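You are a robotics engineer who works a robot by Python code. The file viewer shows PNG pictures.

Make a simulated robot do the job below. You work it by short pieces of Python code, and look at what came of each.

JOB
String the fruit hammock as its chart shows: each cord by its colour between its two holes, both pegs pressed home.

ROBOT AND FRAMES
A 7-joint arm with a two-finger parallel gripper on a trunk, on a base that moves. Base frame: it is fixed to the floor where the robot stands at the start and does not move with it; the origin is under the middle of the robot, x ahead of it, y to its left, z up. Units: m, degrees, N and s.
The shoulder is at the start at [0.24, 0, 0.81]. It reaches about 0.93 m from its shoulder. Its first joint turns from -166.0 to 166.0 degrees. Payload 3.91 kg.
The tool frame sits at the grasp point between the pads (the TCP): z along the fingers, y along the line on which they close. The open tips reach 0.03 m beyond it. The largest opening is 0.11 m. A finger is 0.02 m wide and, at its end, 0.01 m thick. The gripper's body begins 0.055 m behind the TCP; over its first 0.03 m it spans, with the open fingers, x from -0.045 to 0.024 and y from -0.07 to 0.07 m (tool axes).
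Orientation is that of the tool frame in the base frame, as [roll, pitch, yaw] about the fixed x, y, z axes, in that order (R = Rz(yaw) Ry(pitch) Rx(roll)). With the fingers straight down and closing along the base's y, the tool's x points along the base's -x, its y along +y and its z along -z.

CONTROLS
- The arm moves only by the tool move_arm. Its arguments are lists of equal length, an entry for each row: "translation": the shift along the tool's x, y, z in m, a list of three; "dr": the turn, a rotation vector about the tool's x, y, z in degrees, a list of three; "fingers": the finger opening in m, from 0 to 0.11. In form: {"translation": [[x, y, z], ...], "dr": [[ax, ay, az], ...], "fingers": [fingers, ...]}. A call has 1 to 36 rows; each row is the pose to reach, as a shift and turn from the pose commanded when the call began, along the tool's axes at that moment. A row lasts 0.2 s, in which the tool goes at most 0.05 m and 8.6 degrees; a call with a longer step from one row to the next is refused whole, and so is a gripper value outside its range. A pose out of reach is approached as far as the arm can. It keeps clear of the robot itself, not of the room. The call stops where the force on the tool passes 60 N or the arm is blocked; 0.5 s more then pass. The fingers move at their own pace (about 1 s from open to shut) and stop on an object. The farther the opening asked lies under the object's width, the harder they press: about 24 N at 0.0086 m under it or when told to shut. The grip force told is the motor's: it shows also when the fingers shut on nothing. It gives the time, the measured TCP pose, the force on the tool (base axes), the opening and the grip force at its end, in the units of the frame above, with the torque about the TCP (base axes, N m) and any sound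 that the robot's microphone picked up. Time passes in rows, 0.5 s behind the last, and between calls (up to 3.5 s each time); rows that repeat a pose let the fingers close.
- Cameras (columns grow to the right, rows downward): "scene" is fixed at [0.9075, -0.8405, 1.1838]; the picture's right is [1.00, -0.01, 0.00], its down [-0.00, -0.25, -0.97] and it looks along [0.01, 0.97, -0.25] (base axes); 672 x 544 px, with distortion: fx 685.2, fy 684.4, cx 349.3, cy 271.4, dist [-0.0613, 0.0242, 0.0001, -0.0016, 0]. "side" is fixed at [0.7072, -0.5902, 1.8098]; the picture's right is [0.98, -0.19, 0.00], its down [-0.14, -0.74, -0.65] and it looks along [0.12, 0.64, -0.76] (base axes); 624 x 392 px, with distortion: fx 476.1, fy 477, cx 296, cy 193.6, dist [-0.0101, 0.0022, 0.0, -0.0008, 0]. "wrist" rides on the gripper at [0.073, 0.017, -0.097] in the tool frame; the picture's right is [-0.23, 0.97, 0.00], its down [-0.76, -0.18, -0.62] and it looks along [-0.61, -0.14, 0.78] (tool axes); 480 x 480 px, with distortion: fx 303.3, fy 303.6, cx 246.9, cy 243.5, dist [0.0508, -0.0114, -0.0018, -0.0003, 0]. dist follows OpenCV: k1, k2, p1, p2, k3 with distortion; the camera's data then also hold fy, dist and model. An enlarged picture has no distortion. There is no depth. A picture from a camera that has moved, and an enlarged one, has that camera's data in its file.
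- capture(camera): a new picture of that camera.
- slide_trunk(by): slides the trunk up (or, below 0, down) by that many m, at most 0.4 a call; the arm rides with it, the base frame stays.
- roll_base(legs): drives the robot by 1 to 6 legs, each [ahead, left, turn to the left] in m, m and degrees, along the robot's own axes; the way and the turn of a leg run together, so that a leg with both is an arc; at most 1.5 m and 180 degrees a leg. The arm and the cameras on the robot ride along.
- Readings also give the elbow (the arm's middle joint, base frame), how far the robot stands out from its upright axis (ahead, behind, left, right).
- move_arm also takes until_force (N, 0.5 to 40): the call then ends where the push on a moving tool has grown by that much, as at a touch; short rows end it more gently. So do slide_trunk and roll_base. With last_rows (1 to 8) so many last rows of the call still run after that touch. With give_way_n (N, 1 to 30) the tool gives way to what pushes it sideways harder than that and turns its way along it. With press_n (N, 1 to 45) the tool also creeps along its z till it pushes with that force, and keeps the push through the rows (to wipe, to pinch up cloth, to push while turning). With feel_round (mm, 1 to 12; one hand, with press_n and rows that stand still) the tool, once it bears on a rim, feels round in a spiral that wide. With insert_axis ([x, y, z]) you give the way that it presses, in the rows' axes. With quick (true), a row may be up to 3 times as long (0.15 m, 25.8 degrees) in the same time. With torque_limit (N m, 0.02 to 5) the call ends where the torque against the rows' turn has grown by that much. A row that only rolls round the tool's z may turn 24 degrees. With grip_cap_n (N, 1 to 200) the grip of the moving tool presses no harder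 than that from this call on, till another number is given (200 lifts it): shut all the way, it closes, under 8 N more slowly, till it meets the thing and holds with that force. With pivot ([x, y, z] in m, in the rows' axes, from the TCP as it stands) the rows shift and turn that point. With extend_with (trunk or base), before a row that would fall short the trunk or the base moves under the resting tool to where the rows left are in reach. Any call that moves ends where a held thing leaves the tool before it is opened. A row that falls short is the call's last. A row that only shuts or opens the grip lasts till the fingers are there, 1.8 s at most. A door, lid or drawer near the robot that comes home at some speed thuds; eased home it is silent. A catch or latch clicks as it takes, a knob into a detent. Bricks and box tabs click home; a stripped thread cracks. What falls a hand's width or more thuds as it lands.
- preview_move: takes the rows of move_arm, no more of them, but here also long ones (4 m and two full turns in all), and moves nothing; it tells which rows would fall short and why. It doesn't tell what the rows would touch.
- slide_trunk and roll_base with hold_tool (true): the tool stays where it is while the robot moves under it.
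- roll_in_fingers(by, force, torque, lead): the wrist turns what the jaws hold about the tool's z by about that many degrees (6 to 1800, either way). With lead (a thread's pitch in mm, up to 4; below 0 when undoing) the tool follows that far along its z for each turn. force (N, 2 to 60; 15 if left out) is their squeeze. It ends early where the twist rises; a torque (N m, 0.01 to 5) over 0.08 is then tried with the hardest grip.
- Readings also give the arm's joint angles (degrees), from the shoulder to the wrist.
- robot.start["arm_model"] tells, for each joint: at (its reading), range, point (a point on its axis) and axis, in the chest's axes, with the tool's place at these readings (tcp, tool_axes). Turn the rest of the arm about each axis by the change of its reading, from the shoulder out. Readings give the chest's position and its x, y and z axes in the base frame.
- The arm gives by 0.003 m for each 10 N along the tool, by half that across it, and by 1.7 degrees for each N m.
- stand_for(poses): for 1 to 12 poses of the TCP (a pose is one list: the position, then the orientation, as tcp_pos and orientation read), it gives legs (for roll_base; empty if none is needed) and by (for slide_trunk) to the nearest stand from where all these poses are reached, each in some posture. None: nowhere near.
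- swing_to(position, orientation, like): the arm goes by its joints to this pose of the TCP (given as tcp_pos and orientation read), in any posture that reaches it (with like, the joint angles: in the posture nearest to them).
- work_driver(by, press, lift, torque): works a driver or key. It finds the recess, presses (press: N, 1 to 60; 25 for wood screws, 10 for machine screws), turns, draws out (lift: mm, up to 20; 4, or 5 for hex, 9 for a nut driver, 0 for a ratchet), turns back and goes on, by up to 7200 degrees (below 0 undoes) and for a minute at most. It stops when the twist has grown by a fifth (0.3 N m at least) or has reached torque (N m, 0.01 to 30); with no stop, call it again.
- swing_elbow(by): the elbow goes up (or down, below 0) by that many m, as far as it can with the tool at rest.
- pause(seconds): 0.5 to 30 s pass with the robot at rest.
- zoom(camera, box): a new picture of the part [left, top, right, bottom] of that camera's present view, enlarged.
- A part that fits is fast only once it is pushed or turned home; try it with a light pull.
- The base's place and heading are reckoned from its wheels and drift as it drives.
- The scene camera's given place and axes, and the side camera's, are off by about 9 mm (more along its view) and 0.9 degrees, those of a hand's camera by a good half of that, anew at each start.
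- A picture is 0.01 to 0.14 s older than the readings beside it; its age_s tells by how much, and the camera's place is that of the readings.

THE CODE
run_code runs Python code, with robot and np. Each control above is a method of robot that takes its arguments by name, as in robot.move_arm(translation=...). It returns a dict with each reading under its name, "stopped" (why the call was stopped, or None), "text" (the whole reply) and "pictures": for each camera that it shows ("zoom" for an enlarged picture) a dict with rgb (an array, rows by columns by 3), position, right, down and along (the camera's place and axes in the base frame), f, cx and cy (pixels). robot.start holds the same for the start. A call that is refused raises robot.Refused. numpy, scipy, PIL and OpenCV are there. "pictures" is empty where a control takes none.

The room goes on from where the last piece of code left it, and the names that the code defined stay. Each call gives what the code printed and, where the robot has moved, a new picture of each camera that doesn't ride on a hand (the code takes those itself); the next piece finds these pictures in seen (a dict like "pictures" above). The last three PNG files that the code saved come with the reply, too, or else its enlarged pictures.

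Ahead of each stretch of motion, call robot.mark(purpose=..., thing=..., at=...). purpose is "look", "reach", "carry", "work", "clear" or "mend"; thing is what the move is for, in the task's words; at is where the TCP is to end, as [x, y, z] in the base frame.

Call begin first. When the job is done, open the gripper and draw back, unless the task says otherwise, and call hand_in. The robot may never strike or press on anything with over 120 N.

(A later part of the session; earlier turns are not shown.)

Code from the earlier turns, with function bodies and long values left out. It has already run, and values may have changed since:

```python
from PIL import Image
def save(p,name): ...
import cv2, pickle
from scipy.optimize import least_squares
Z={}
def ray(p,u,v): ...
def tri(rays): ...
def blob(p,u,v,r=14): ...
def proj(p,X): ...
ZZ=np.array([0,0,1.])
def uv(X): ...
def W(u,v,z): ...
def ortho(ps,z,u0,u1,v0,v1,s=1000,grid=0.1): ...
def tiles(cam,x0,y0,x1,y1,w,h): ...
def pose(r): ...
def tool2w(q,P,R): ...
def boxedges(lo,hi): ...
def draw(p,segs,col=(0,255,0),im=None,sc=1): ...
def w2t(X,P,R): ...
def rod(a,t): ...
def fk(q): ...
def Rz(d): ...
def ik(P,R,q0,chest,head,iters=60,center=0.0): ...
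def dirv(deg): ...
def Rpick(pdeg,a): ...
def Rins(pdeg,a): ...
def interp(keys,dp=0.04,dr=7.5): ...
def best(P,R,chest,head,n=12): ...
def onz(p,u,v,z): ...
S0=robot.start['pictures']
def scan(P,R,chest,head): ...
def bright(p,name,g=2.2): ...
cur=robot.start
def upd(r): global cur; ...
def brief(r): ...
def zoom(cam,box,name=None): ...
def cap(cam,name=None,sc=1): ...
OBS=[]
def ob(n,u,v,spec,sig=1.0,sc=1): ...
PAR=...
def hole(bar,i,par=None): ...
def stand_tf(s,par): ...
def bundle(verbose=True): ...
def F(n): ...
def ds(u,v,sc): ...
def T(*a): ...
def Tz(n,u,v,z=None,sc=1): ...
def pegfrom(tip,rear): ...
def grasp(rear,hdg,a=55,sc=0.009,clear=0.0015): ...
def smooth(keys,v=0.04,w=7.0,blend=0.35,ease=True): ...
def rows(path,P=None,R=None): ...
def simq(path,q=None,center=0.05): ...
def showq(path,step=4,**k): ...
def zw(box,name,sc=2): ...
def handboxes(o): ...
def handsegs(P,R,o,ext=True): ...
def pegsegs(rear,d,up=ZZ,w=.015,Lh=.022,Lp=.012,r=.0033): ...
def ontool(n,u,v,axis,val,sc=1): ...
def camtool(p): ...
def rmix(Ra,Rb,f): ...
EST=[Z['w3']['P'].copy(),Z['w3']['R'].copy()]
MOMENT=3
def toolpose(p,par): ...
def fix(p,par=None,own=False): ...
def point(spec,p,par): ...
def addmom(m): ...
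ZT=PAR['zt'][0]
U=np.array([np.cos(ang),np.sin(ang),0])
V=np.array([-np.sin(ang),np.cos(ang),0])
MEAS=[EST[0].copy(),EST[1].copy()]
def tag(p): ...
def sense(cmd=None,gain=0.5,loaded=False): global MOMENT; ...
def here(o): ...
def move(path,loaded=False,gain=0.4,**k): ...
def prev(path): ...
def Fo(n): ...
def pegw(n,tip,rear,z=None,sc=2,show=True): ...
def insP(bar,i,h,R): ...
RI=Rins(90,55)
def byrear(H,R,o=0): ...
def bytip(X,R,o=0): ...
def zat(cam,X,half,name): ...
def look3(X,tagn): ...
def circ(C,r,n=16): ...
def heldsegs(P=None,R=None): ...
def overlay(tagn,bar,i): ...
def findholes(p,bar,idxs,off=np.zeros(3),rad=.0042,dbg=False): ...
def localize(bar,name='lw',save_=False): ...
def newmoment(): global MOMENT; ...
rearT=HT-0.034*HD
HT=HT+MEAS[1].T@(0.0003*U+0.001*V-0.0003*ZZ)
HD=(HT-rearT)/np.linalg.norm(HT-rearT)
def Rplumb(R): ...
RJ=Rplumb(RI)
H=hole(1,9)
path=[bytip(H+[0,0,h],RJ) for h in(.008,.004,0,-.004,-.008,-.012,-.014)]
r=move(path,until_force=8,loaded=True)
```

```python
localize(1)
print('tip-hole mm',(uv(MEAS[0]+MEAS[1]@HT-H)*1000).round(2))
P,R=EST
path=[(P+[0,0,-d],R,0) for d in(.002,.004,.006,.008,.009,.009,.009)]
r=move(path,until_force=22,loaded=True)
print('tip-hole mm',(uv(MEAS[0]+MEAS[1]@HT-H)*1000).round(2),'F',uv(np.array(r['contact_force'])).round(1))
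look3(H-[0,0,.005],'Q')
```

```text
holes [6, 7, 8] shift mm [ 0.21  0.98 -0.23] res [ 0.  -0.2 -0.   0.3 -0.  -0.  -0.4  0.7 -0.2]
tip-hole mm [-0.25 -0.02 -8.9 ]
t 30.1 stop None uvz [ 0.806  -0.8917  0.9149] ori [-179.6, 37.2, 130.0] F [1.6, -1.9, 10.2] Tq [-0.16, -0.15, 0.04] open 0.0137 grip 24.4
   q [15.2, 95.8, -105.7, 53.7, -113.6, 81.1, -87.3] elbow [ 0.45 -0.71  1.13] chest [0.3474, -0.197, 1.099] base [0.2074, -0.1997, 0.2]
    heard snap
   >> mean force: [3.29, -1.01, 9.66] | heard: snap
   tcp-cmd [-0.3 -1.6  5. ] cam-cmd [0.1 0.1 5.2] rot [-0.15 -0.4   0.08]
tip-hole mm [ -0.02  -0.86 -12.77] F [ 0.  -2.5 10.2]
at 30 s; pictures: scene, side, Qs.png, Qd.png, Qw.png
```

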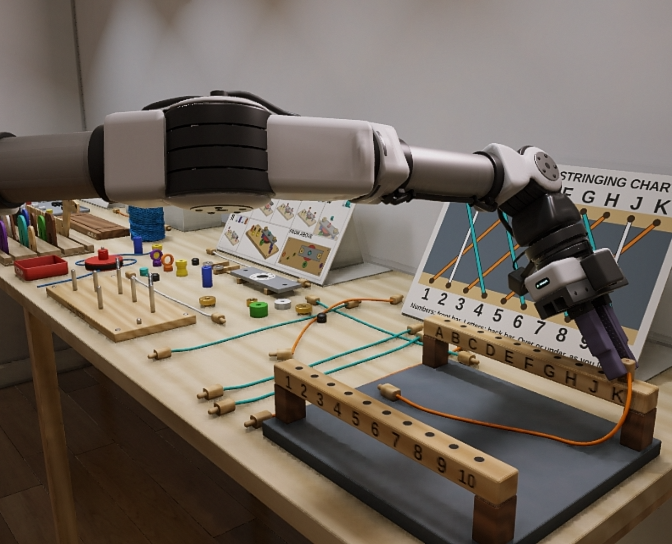

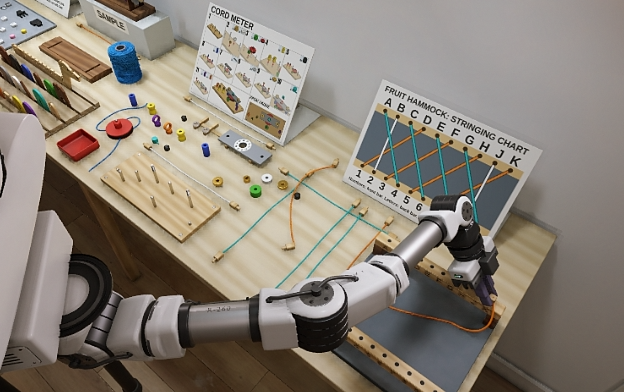

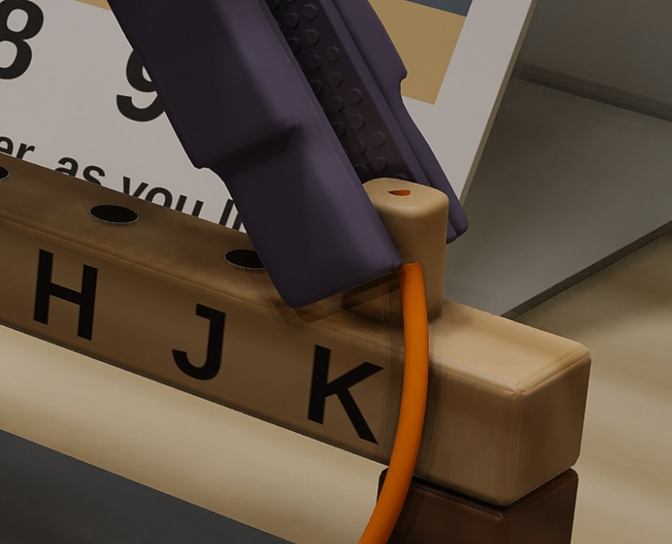

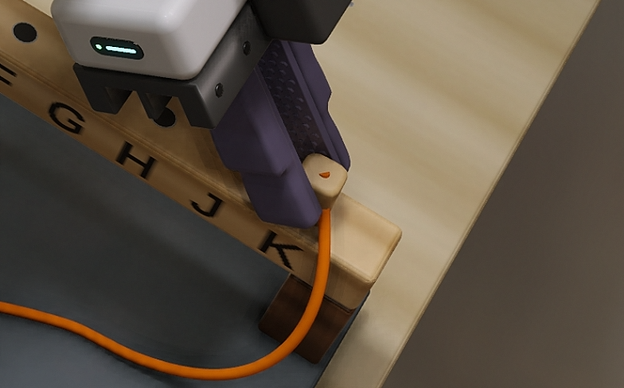

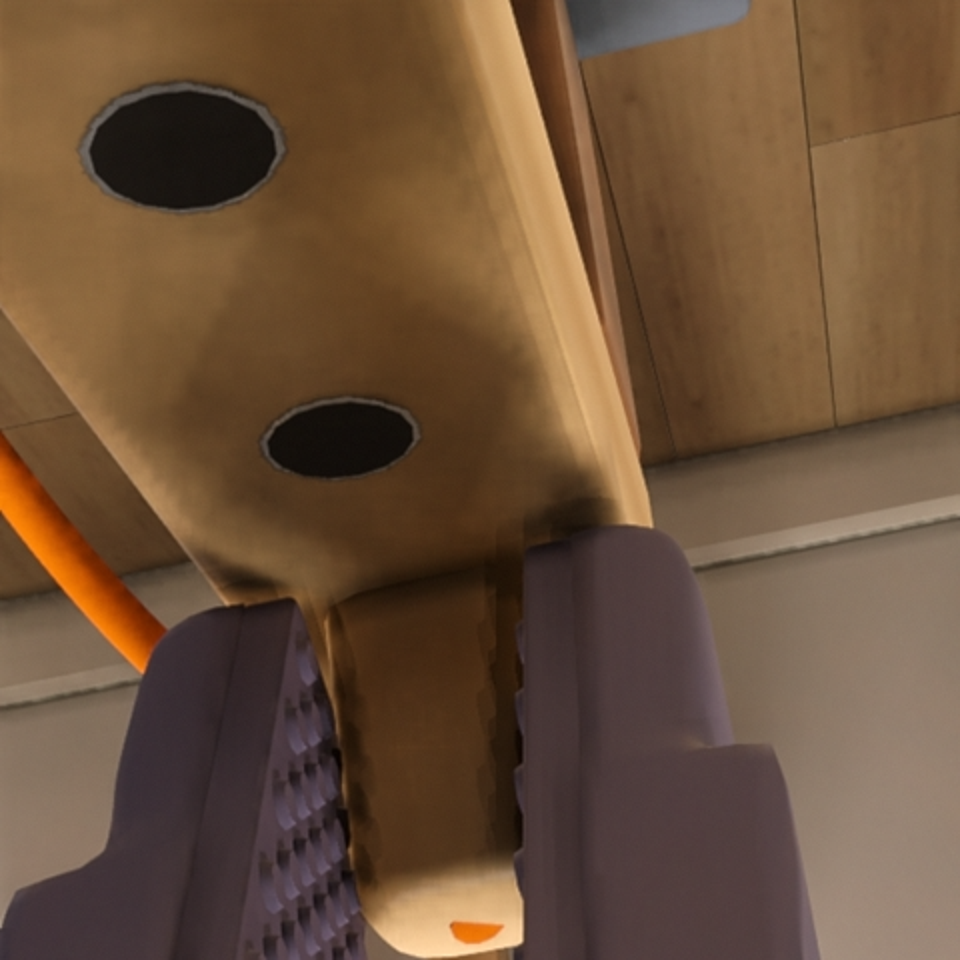

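```python
P,R=EST
path=[(P+[0,0,d],R,0) for d in(.004,.0065,.0065,.0065)]
r=move(path,loaded=True)
print('tip-hole mm',(uv(MEAS[0]+MEAS[1]@HT-H)*1000).round(2),r.keys())
zat('scene',H+[0,0,.007],56,'Qs')
a=zoom('scene',[355,365,455,430],'fs')
```

```text
t 31.0 stop None uvz [ 0.8061 -0.892   0.915 ] ori [-179.4, 36.7, 130.2] F [3.1, -2.6, -1.1] Tq [-0.02, -0.12, 0.03] open 0.0137 grip 24.3
   q [15.3, 95.9, -105.5, 53.6, -113.1, 81.3, -87.7] elbow [ 0.45 -0.71  1.13] chest [0.3493, -0.1971, 1.0995] base [0.2074, -0.1997, 0.2]
   >> mean force: [2.98, -1.74, -0.93]
   tcp-cmd [-0.2 -1.9 -1.4] cam-cmd [ 0.8 -0.2 -1.9] rot [ 0.34 -0.27  0.13]
tip-hole mm [  0.29  -0.82 -13.18] dict_keys(['stopped', 'text', 'time_s', 'tcp_pos', 'orientation', 'contact_force', 'mean force', 'wrist_torque', 'opening', 'grasp_force', 'joint angles', 'elbow', "joints allow a turn about the tool's z of", 'trunk travel left (down, up)', 'robot x, y, heading', 'stands out', 'chest position', 'chest axes', 'pictures'])
at 31 s; pictures: scene, side, Qs.png, fs.png
```

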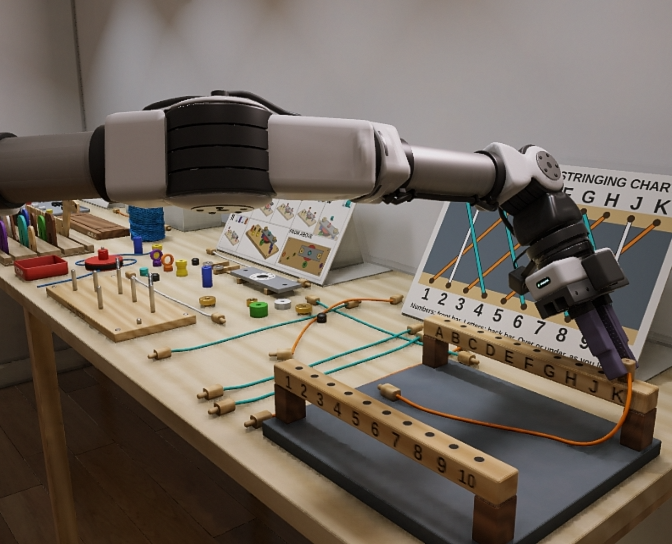

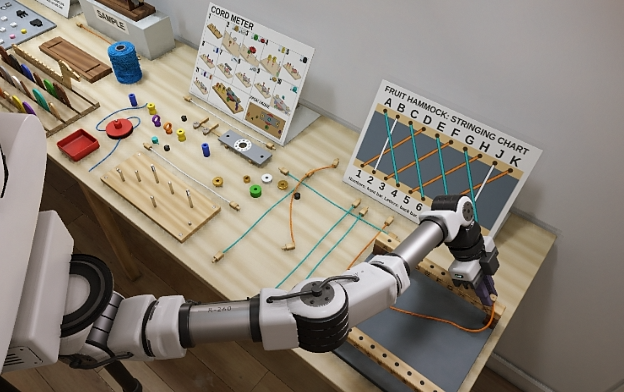

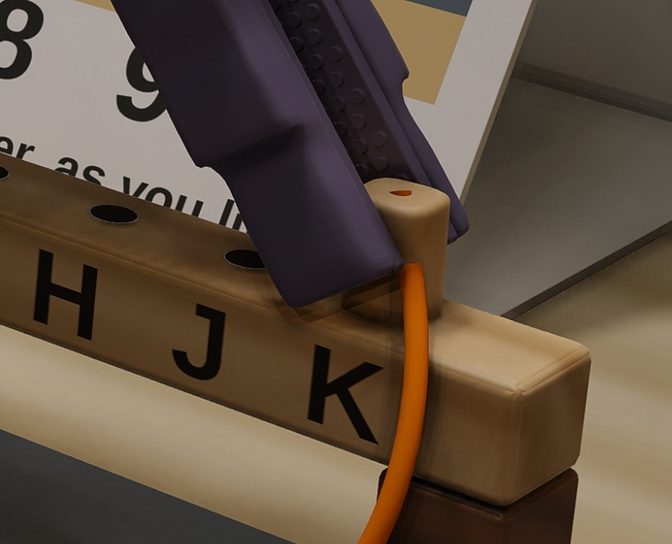

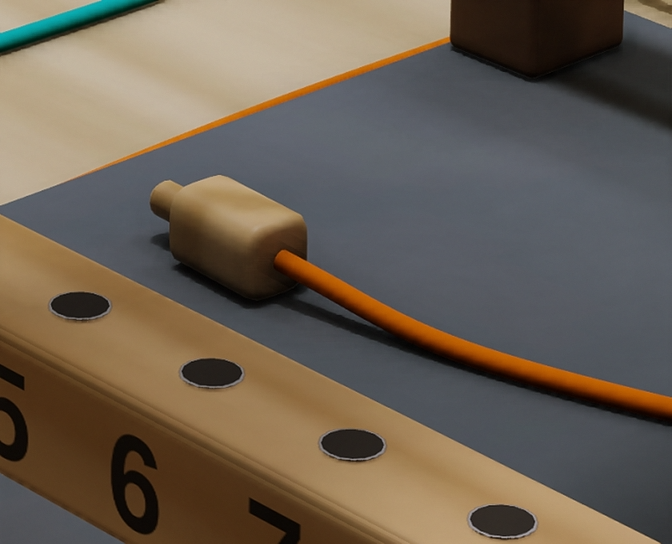

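```python
ZTR=0.819+0.0075
pg=pegfrom(Tz('fs',155,197,ZTR),Tz('fs',281,259,ZTR));print(uv(pg[0]),pg[1:])
G,RG=grasp(*pg[:2])
def release(o=0.028):
    P,R=EST
    return [(P.copy(),R.copy(),o)]*3,(P.copy(),R.copy(),o)
pre,k0=release()
path=pre+smooth([k0,(EST[0]+[0,0,.05]+.015*V,EST[1],.028),(W(.73,-.77,1.0),Rpick(90,10),.034),(G+[0,0,.09],RG,.034),(G+[0,0,.04],RG,.034)],v=0.035,w=7.8)
showq(path)
robot.mark(purpose='reach',thing='orange cord 7-K, second peg',at=G.round(3).tolist())
move(path,gain=0.7)
zw([165,140,335,310],'pw');zat('scene',pg[0],56,'ps')
```

```text
[ 0.68608157 -0.68998939  0.8265    ] (np.float64(88.91509574774707), np.float64(0.0338399528650334))
0 [ 0.806 -0.89   0.916] [  15.   96. -105.   54. -114.   82.  -88.] 0.0 [ 0.45 -0.71  1.13]
4 [ 0.804 -0.874  0.963] [  16.   99. -102.   57. -112.   86.  -88.] 0.0 [ 0.45 -0.71  1.15]
8 [ 0.755 -0.805  0.989] [ 26.  99. -89.  65. -88.  95. -91.] 0.0 [ 0.4  -0.75  1.16]
12 [ 0.715 -0.745  0.978] [ 33.  93. -84.  68. -64.  98. -91.] 0.0 [ 0.36 -0.77  1.12]
16 [ 0.686 -0.7    0.926] [ 37.  81. -85.  69. -46.  97. -94.] 0.0 [ 0.33 -0.78  1.04]
18 [ 0.686 -0.7    0.886] [ 37.  79. -89.  67. -46.  95. -97.] 0.0 [ 0.33 -0.77  1.03]
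t 36.1 stop None uvz [ 0.6845 -0.7     0.8865] ori [180.0, -55.7, 128.7] F [0.1, 0.1, 0.9] Tq [0.03, -0.04, 0.0] open 0.0338 grip 0.0
   q [36.2, 71.6, -77.5, 66.9, -56.1, 100.9, -93.0] elbow [ 0.34 -0.76  1.  ] chest [0.349, -0.197, 1.0997] base [0.2074, -0.1997, 0.2]
   tcp-cmd [-1.4 -0.2  0.6] cam-cmd [-1.1  0.9  0.1] rot [ 0.71 -0.05 -0.01]
at 36 s; pictures: scene, side, pw.png, ps.png
```

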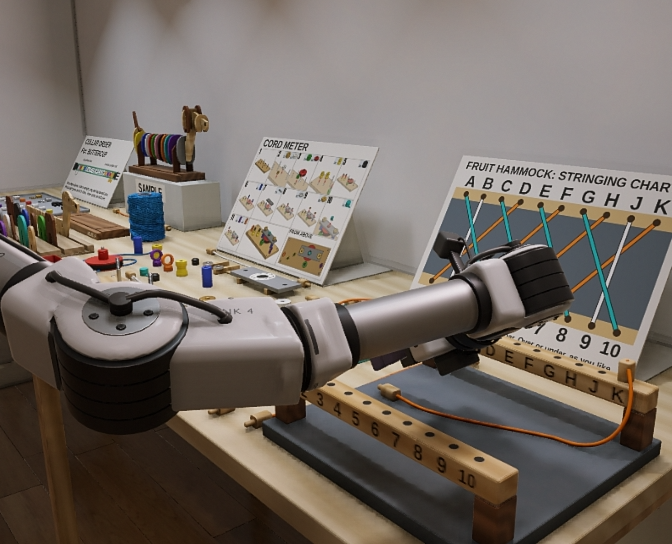

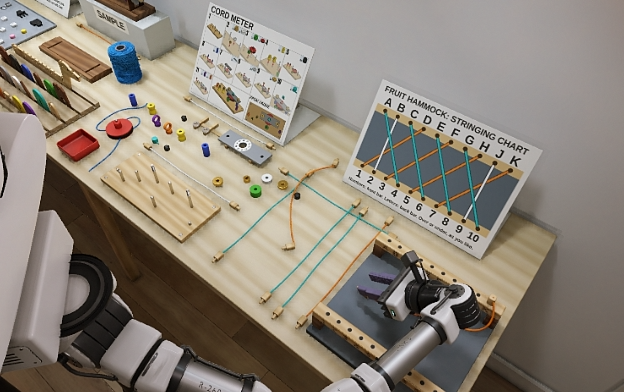

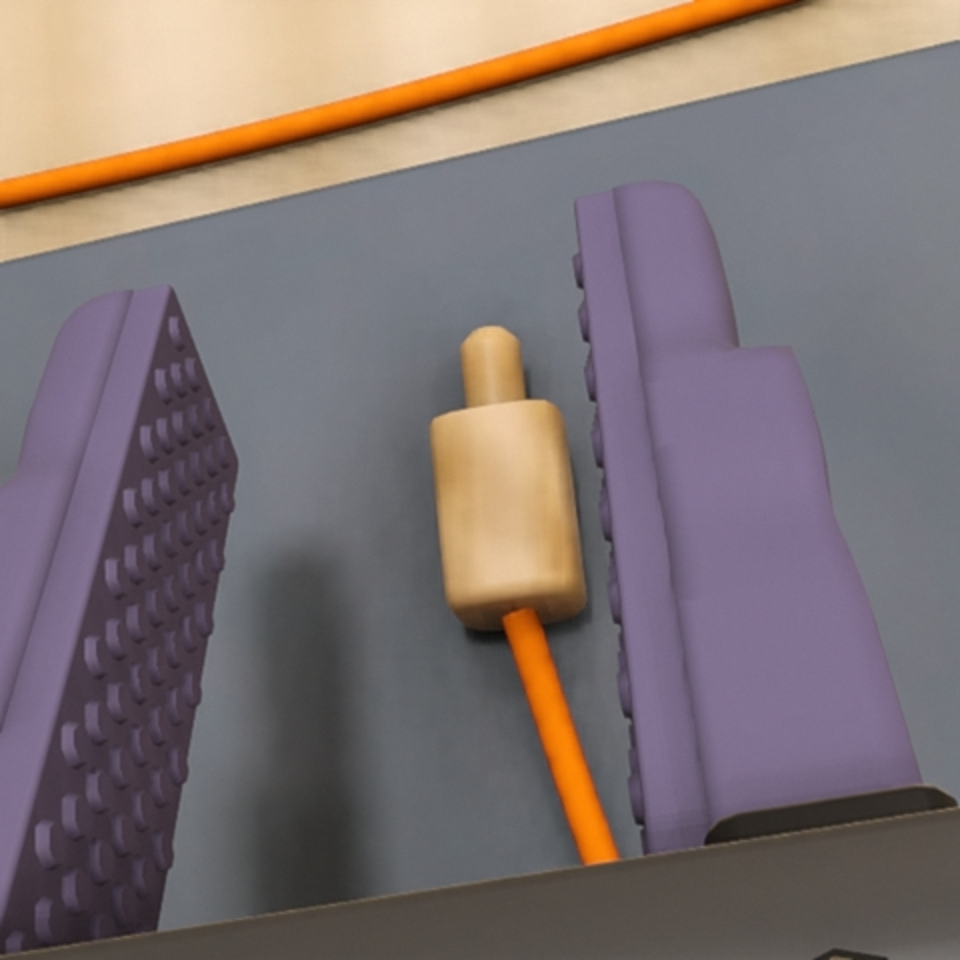

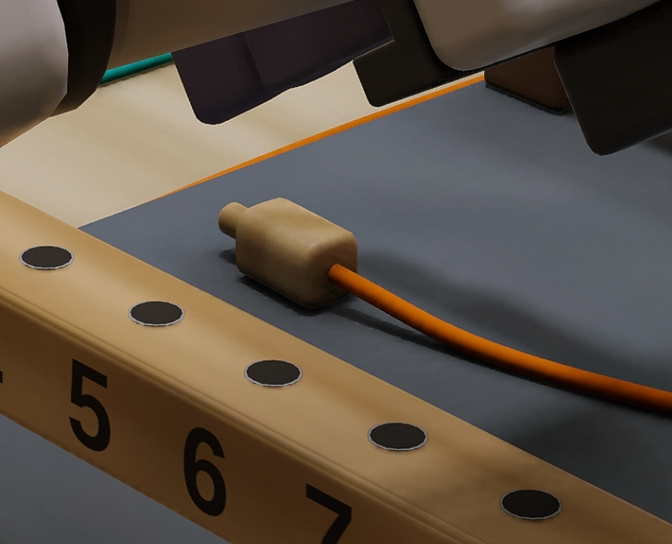

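```python
X,e=T('ps',(335,271),'pw',ds(520,612,2));print(uv(X),e)
pg=pegw('pw',(490,327),(520,612),z=X[2])
```

```text
[ 0.68744779 -0.68902485  0.82589081] 0.0002466356435747264
peg [ 0.6876 -0.689   0.8259] [8.67607e+01 3.44000e-02]
at 36 s; pictures: none, as the robot has not moved
```

```python
ZTR=0.8258
HD0=np.array([np.cos(np.radians(55)),0,np.sin(np.radians(55))])
def pick(pg,a=55,o=0.030,**k):
    global HT,HD,G,RG
    G,RG=grasp(*pg[:2],a=a,**k)
    path=smooth([here(cur['opening']),(G+[0,0,0.015],RG,o),(G,RG,o)],v=0.02)
    path+=[(G,RG,o),(G,RG,0.0)]
    move(path,gain=0.3)
    HD=np.array([np.cos(np.radians(a)),0,np.sin(np.radians(a))])
    HT=RG.T@(pg[0]+0.034*dirv(pg[1])-G);HT[1]=0
    p=zw([175,140,325,290],'hw')
    im=draw(Fo('hw'),heldsegs(),sc=2);Image.fromarray(im).save('hw.png')
    print('HT',HT.round(4))
pick(pg)
```

```text
t 38.0 stop None uvz [ 0.6856 -0.6986  0.8463] ori [-179.9, -55.2, 126.7] F [0.9, 0.4, 0.9] Tq [0.01, -0.04, 0.02] open 0.014 grip 23.3
   q [36.4, 68.7, -79.3, 65.9, -58.9, 98.1, -95.0] elbow [ 0.33 -0.76  0.97] chest [0.349, -0.197, 1.0996] base [0.2074, -0.1997, 0.2]
   >> mean force: [-0.17, -0.24, 0.03]
   tcp-cmd [-1.4  0.2  1. ] cam-cmd [ 0.5 -1.   1. ] rot [0.16 0.02 0.24]
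HT [0.0093 0.     0.047 ]
at 38 s; pictures: scene, side, hw.png
```

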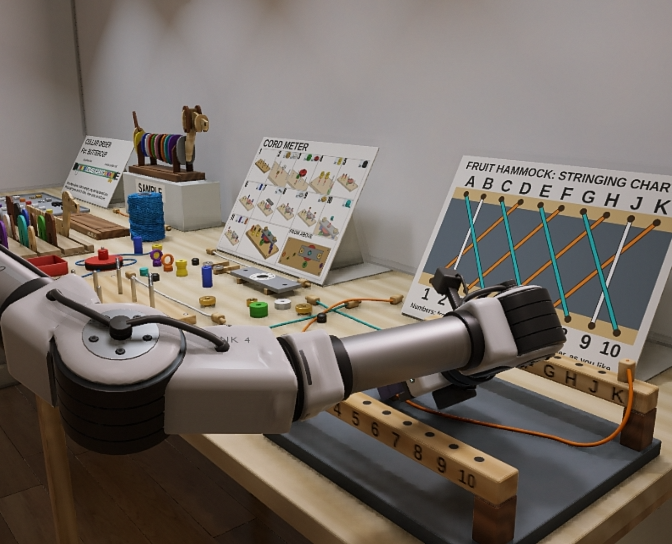

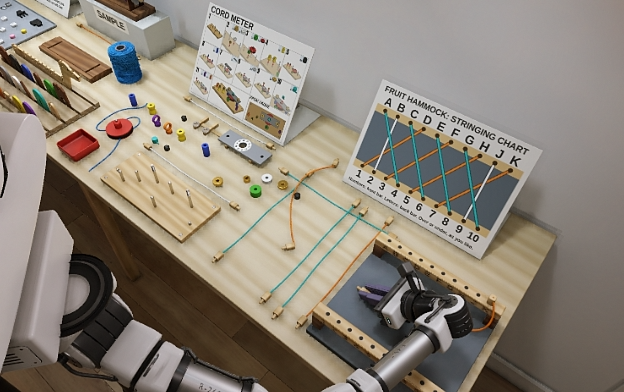

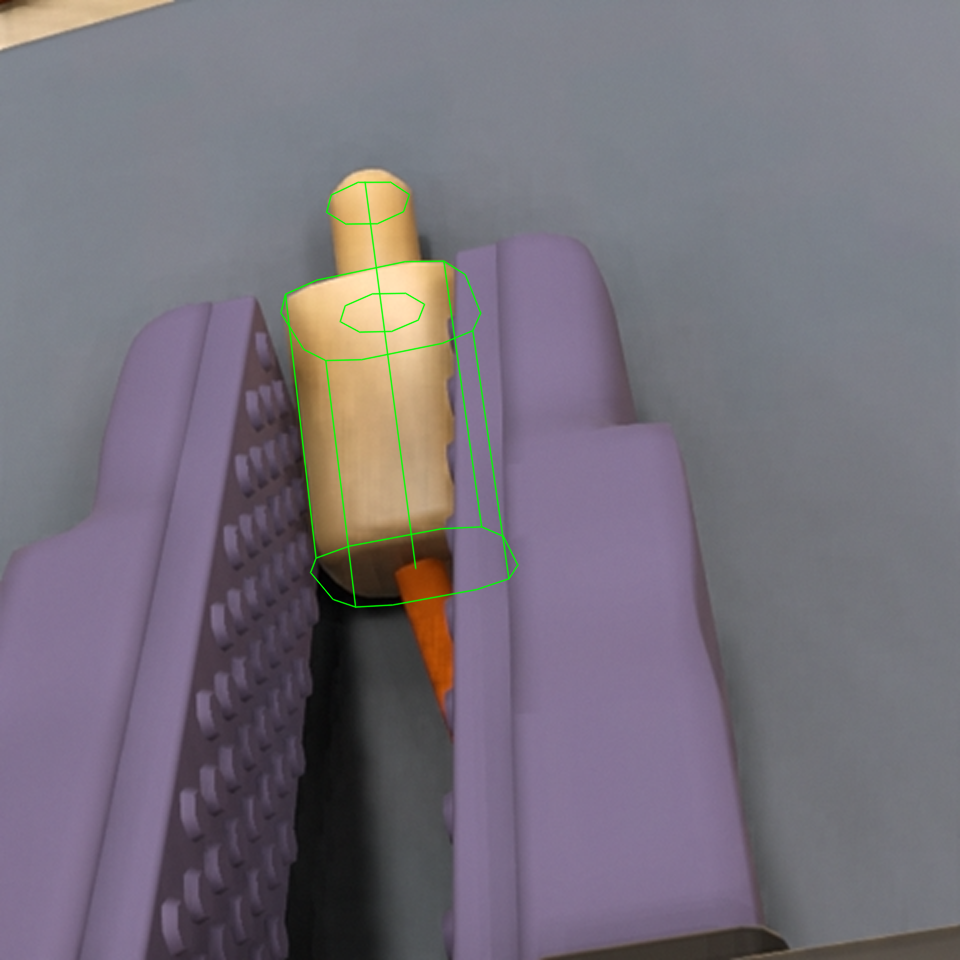

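```python
HT=HT+np.array([0,.0003,0])+0.0005*HD
RI=Rins(90,55);H=hole(0,6)
path=smooth([here(0),(EST[0]+[0,0,.07]-0.01*V,Rpick(88,45),0),byrear(W(.63,-.785,.975),Rpick(90,0)),bytip(H+[0,0,.04],RI),bytip(H+[0,0,.008],RI)],v=0.03,w=7.8)
showq(path)
robot.mark(purpose='carry',thing='orange cord 7-K, peg for 7',at=bytip(H-[0,0,.012],RI)[0].round(3).tolist())
move(path)
def hover(bar,i):
    localize(bar);X=hole(bar,i)
    zat('scene',X+[0,0,.012],56,'Qs');zat('side',X+[0,0,.012],52,'Qd');zw([175,105,305,235],'Qw')
    overlay('Q',bar,i)
    print('tip-hole mm',(uv(MEAS[0]+MEAS[1]@HT-X)*1000).round(2),'axis',uv(MEAS[1]@HD).round(3))
hover(0,6)
```

```text
0 [ 0.687 -0.701  0.86 ] [ 37.  71. -81.  68. -58.  97. -94.] 0.0 [ 0.33 -0.76  0.99]
4 [ 0.666 -0.734  0.945] [ 42.  90. -86.  81. -62.  93. -88.] 0.0 [ 0.3  -0.79  1.1 ]
8 [ 0.623 -0.777  0.988] [ 49. 104. -89.  97. -79.  90. -81.] 0.0 [ 0.26 -0.79  1.19]
12 [ 0.568 -0.806  0.969] [  55.  108.  -95.  118. -108.   91.  -66.] 0.0 [ 0.23 -0.78  1.21]
14 [ 0.566 -0.807  0.938] [  54.  105.  -98.  119. -113.   91.  -64.] 0.0 [ 0.23 -0.79  1.19]
t 41.5 stop None uvz [ 0.5656 -0.8074  0.9388] ori [179.9, 35.0, 129.8] F [0.7, 0.7, -0.8] Tq [-0.03, -0.01, -0.02] open 0.014 grip 23.9
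   q [54.8, 102.7, -96.6, 118.5, -113.9, 92.7, -65.0] elbow [ 0.23 -0.79  1.17] chest [0.3491, -0.197, 1.0996] base [0.2074, -0.1997, 0.2]
   tcp-cmd [-0.4 -0.5  1.1] cam-cmd [1.4 0.4 0.6] rot [-0.02 -0.02  0.08]
   holes [4, 5, 6] shift mm [0.79 0.25 0.39] res [-0.1 -0.1 -0.   0.   0.2  0.2  0.4  0.6  0.3]
tip-hole mm [1.   0.23 8.73] axis [ 0. -0. -1.]
at 41 s; pictures: scene, side, Qd.png, Qw.png, ov.png
```

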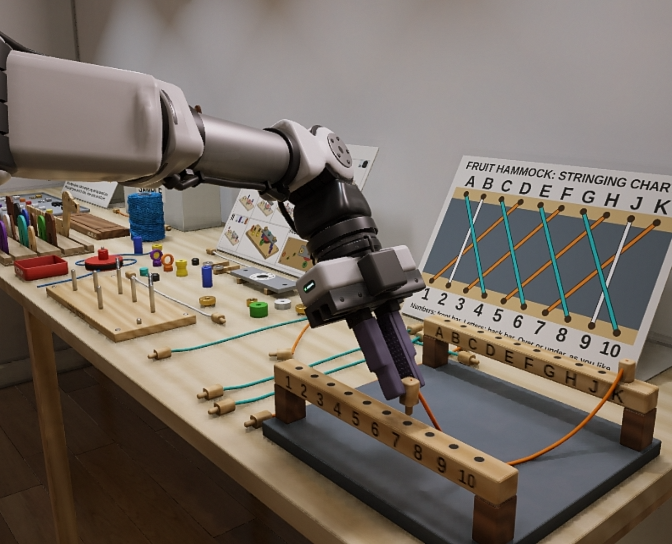

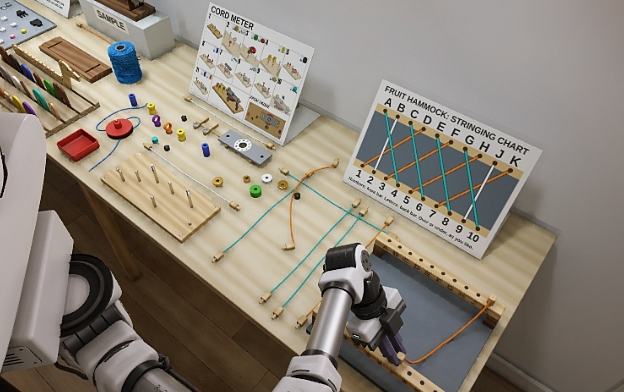

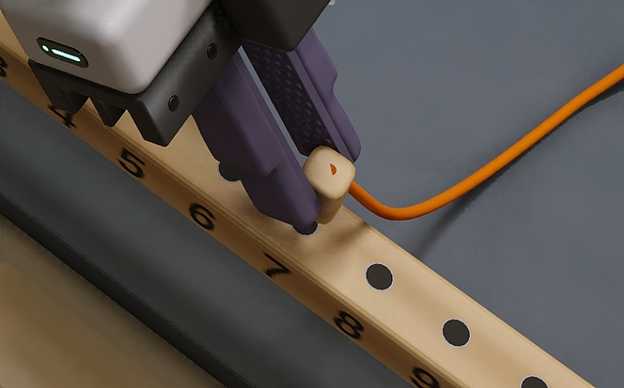

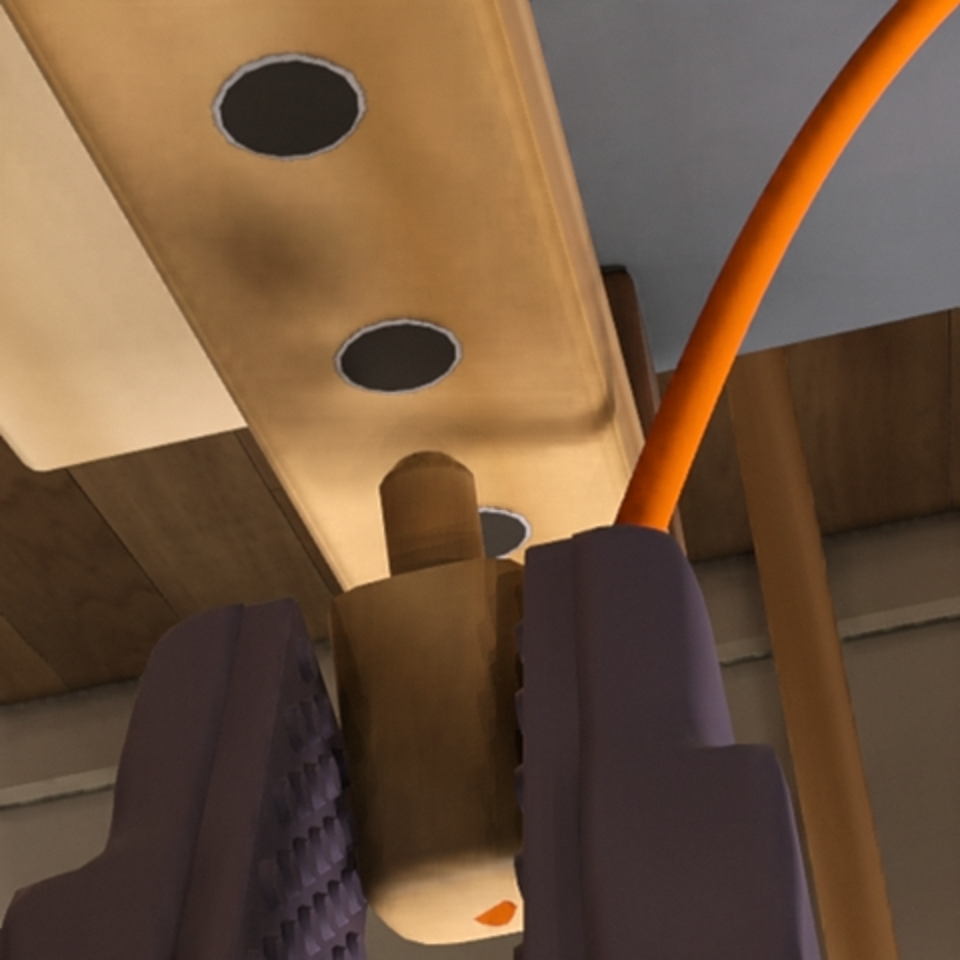

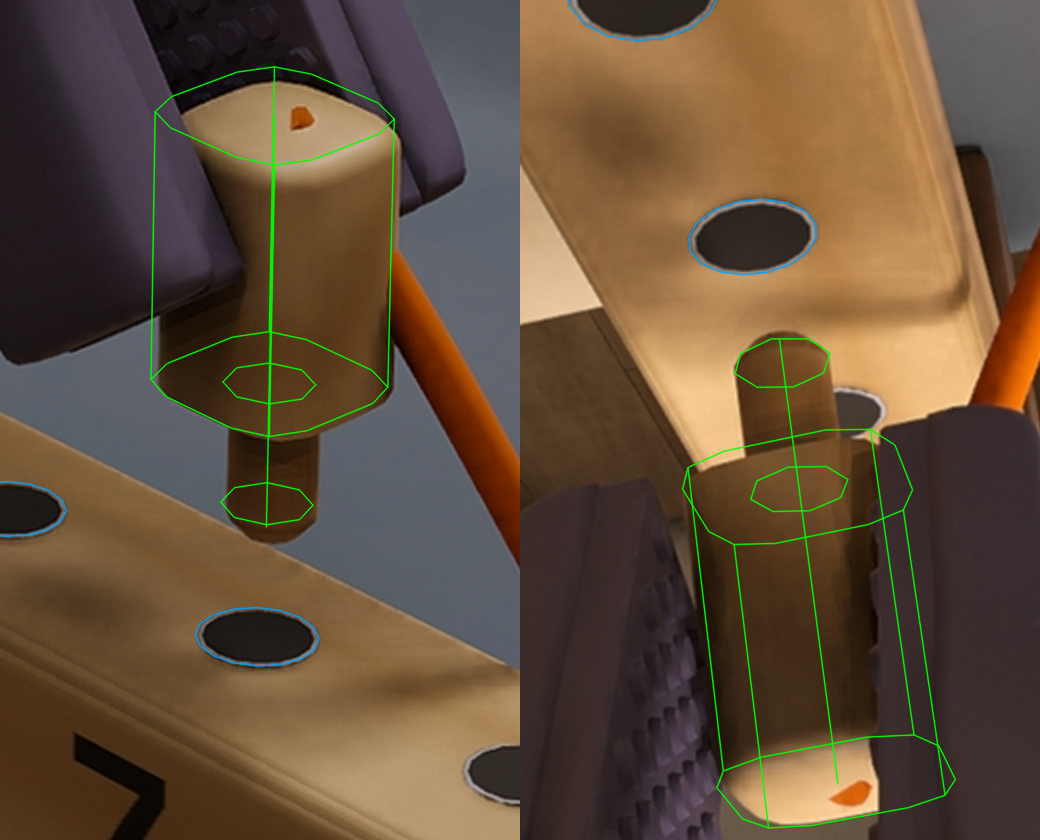

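```python
def nudge(du=0,dv=0,dz=0,tilt=False):
    """the real tip lies this far (mm) from the drawn one"""
    global HT,HD
    rearT=HT-0.034*HD;HT=HT+MEAS[1].T@(du*U+dv*V+dz*ZZ)*1e-3
    if tilt: HD=(HT-rearT)/np.linalg.norm(HT-rearT)
def insert(bar,i,what,R=None,depth=0.0182,pull=0.0098):
    H=hole(bar,i);RJ=Rplumb(RI if R is None else R)
    h0=(EST[0]+EST[1]@HT-H)[2]
    hs=[h for h in(.008,.004) if h<h0-0.002]+[0,-.004,-.008,-.012,-.0155,-depth,-depth,-.014,-pull,-pull,-pull]
    path=[bytip(H+[0,0,h],RJ) for h in hs]
    robot.mark(purpose='work',thing=what,at=bytip(H-[0,0,.0125],RJ)[0].round(3).tolist())
    r=move(path,until_force=22,loaded=True)
    print('tip-hole mm',(uv(MEAS[0]+MEAS[1]@HT-H)*1000).round(2),'F',uv(np.array(r.get('mean force',r['contact_force']))).round(1))
    zat('scene',H+[0,0,.007],56,'Qs');zw([175,105,305,235],'Qw',1)
    return r
nudge(0.1,-0.5,-0.5)
r=insert(0,6,'orange cord 7-K, peg into 7')
```

```text
t 44.0 stop None uvz [ 0.5645 -0.8068  0.9174] ori [-180.0, 34.6, 129.7] F [-1.0, 0.8, -6.5] Tq [0.12, 0.08, 0.02] open 0.014 grip 23.9
   q [54.6, 100.6, -98.5, 118.5, -116.2, 92.2, -64.3] elbow [ 0.23 -0.79  1.16] chest [0.3488, -0.1965, 1.0995] base [0.2074, -0.1997, 0.2]
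    heard snap
   >> mean force: [0.32, 0.26, -6.47] | heard: snap
   tcp-cmd [-1.5 -0.3 -3. ] cam-cmd [-2.  -0.3 -2.9] rot [0.39 0.05 0.01]
tip-hole mm [ -1.75  -0.02 -12.91] F [ 0.4 -0.  -6.5]
at 44 s; pictures: scene, side, Qs.png, Qw.png
```

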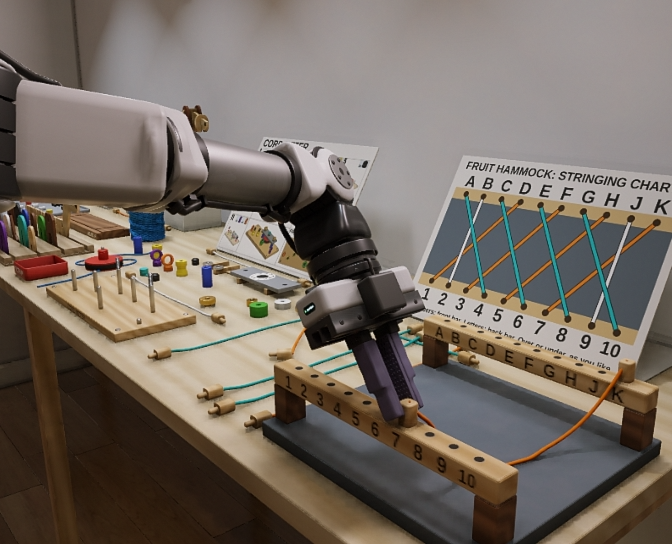

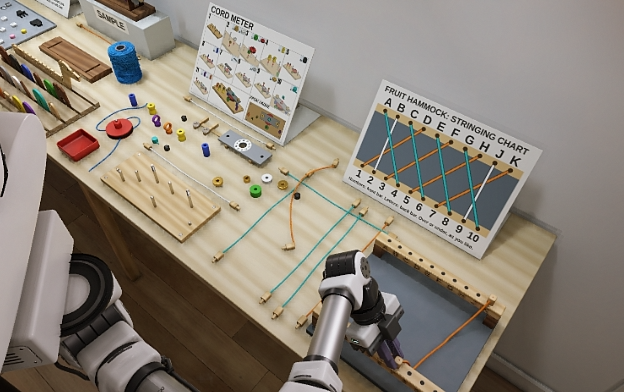

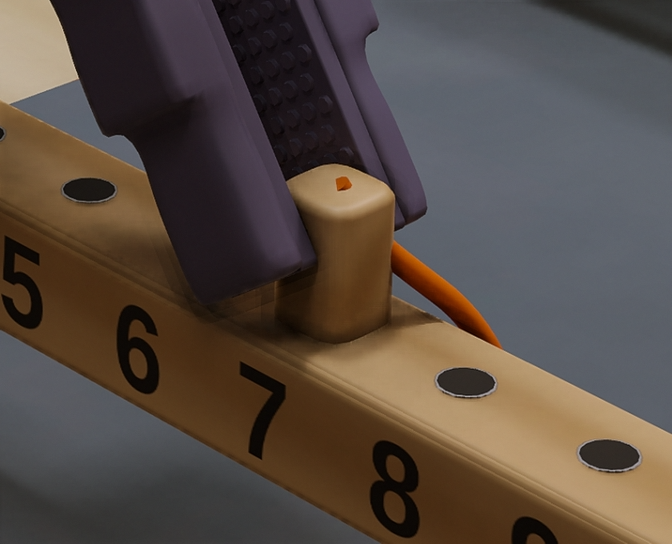

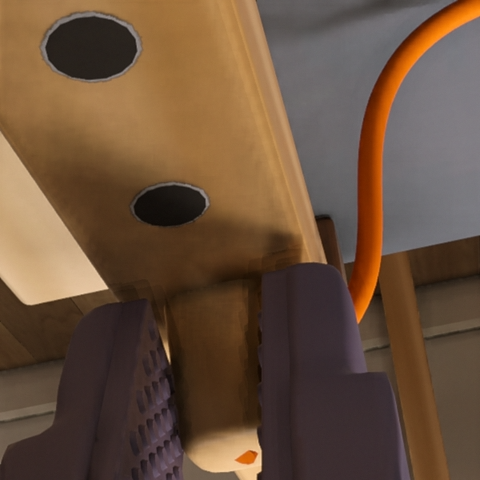

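```python
a=zoom('side',[130,115,260,215],'w1d');b=zoom('scene',[100,245,250,340],'w1s')
ps=tiles('side',100,70,330,260,110,70)
o=ortho([fix(p) for p in ps],ZT,0.58,1.0,-0.42,0.26,s=2000,grid=0.05)
Image.fromarray(o).save('top.png')
```

```text
at 44 s; pictures: w1d.png, w1s.png, top.png
```

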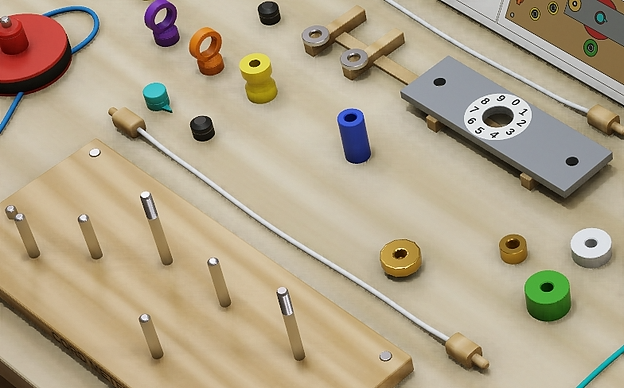

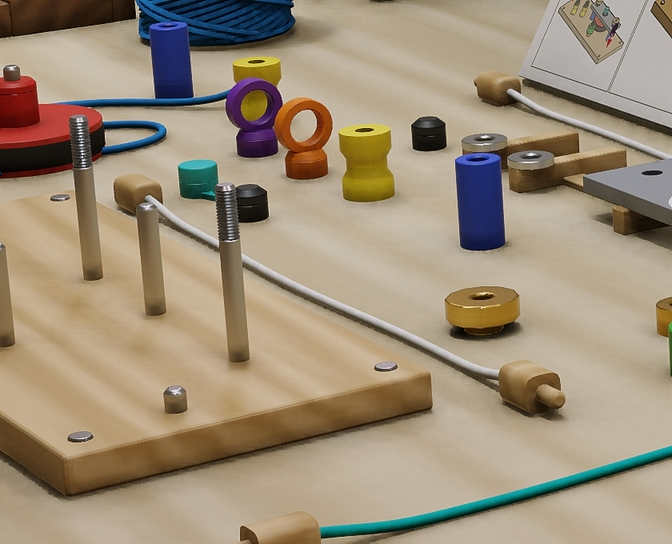

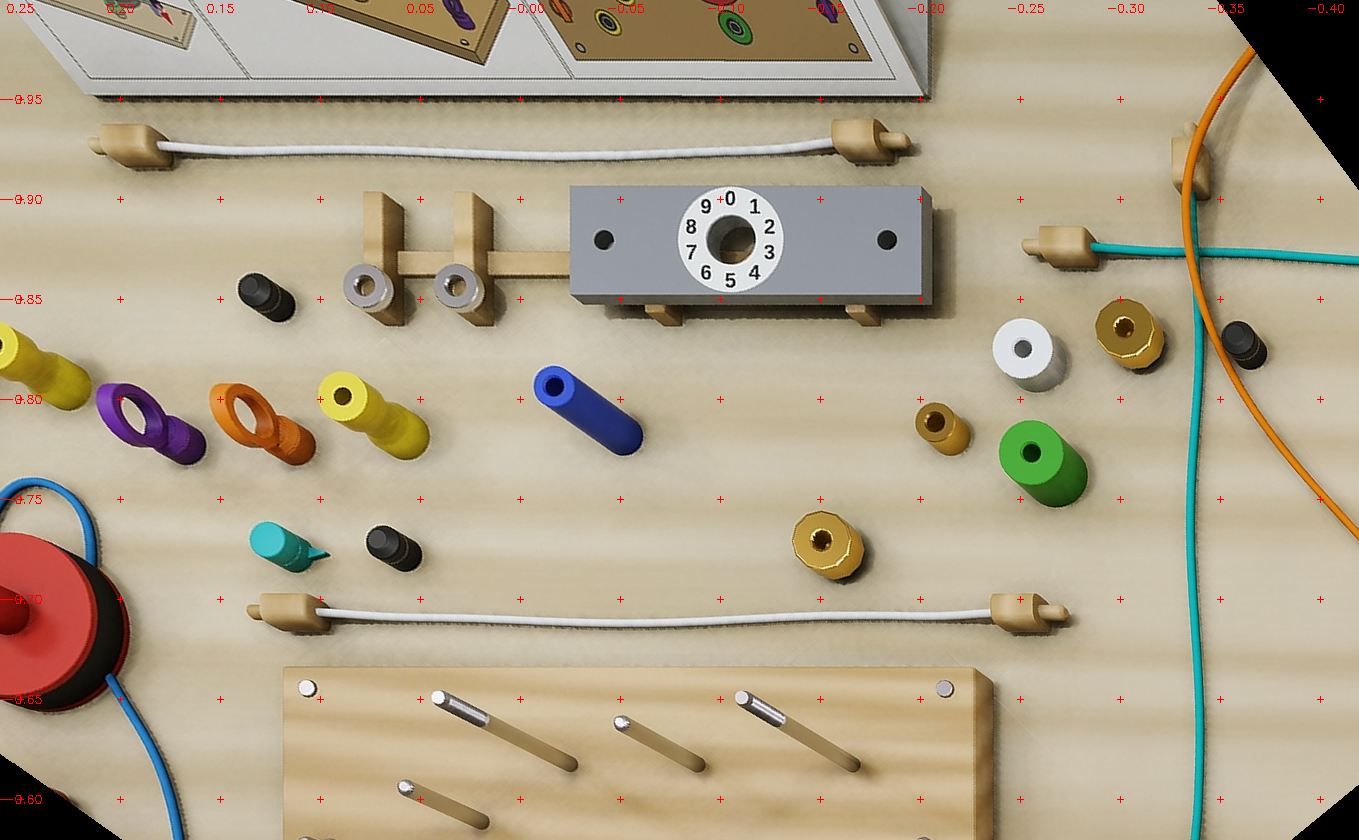

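```python
for nm,a,b in [('pinA',(282,291),(226,187)),('pinB',(212,260),(148,206)),('pinE',(145,195),(79,118)),('board',(412,360),(431,372)),('nut2',(400,254),(482,295)),('blue',(351,115),(477,158)),('plate',(400,92),(584,177)),('wash',(315,35),(484,139))]:
    X,e=T('w1d',a,'w1s',b);print(nm,uv(X).round(3),round(e,4))
Z['S0']=dict(S0['scene'],cam='scene');Z['D0']=dict(S0['side'],cam='side')
for nm,a,b in [('chartTL',(464,155),(384,79)),('chartBL',(402,314),(343,180)),('chart2TR',(378,147),(315,49)),('chart2BR',(322,283),(283,145)),('chart2TL',(263,137),(212,2))]:
    X,e=T('S0',a,'D0',b);print(nm,uv(X).round(3),round(e,4))
for nm,a,b in [('pedFRtop',(440,157),(435,127)),('pedFRbot',(450,376),(469,262)),('spooltop',(262,197),(336,206)),('o4r tip',(388,363),(421,258)),('o4l rear',(136,279),(167,111)),('wood',(192,365),(297,291))]:
    X,e=T('o4s',a,'o4d',b);print(nm,uv(X).round(3),round(e,4))
```

```text
pinA [ 0.615 -0.172  0.884] 0.0003
pinB [ 0.615 -0.094  0.86 ] 0.0005
pinE [ 0.615 -0.033  0.884] 0.0005
board [ 0.661 -0.235  0.817] 0.0006
nut2 [ 0.726 -0.157  0.815] 0.0003
blue [ 0.788 -0.044  0.84 ] 0.0005
plate [ 0.845 -0.037  0.819] 0.0006
wash [0.851 0.068 0.816] 0.0005
chartTL [ 1.104 -0.425  1.066] 0.0007
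chartBL [ 0.96  -0.421  0.8  ] 0.001
chart2TR [ 1.101 -0.202  1.066] 0.0004
chart2BR [ 0.955 -0.201  0.809] 0.0007
chart2TL [1.103 0.213 1.066] 0.0037
pedFRtop [0.999 0.468 0.929] 0.0002
pedFRbot [0.998 0.471 0.802] 0.0003
spooltop [0.884 0.449 0.92 ] 0.0002
o4r tip [0.972 0.498 0.809] 0.0009
o4l rear [0.976 0.876 0.807] 0.0005
wood [0.869 0.528 0.817] 0.0001
at 44 s; pictures: none, as the robot has not moved
```

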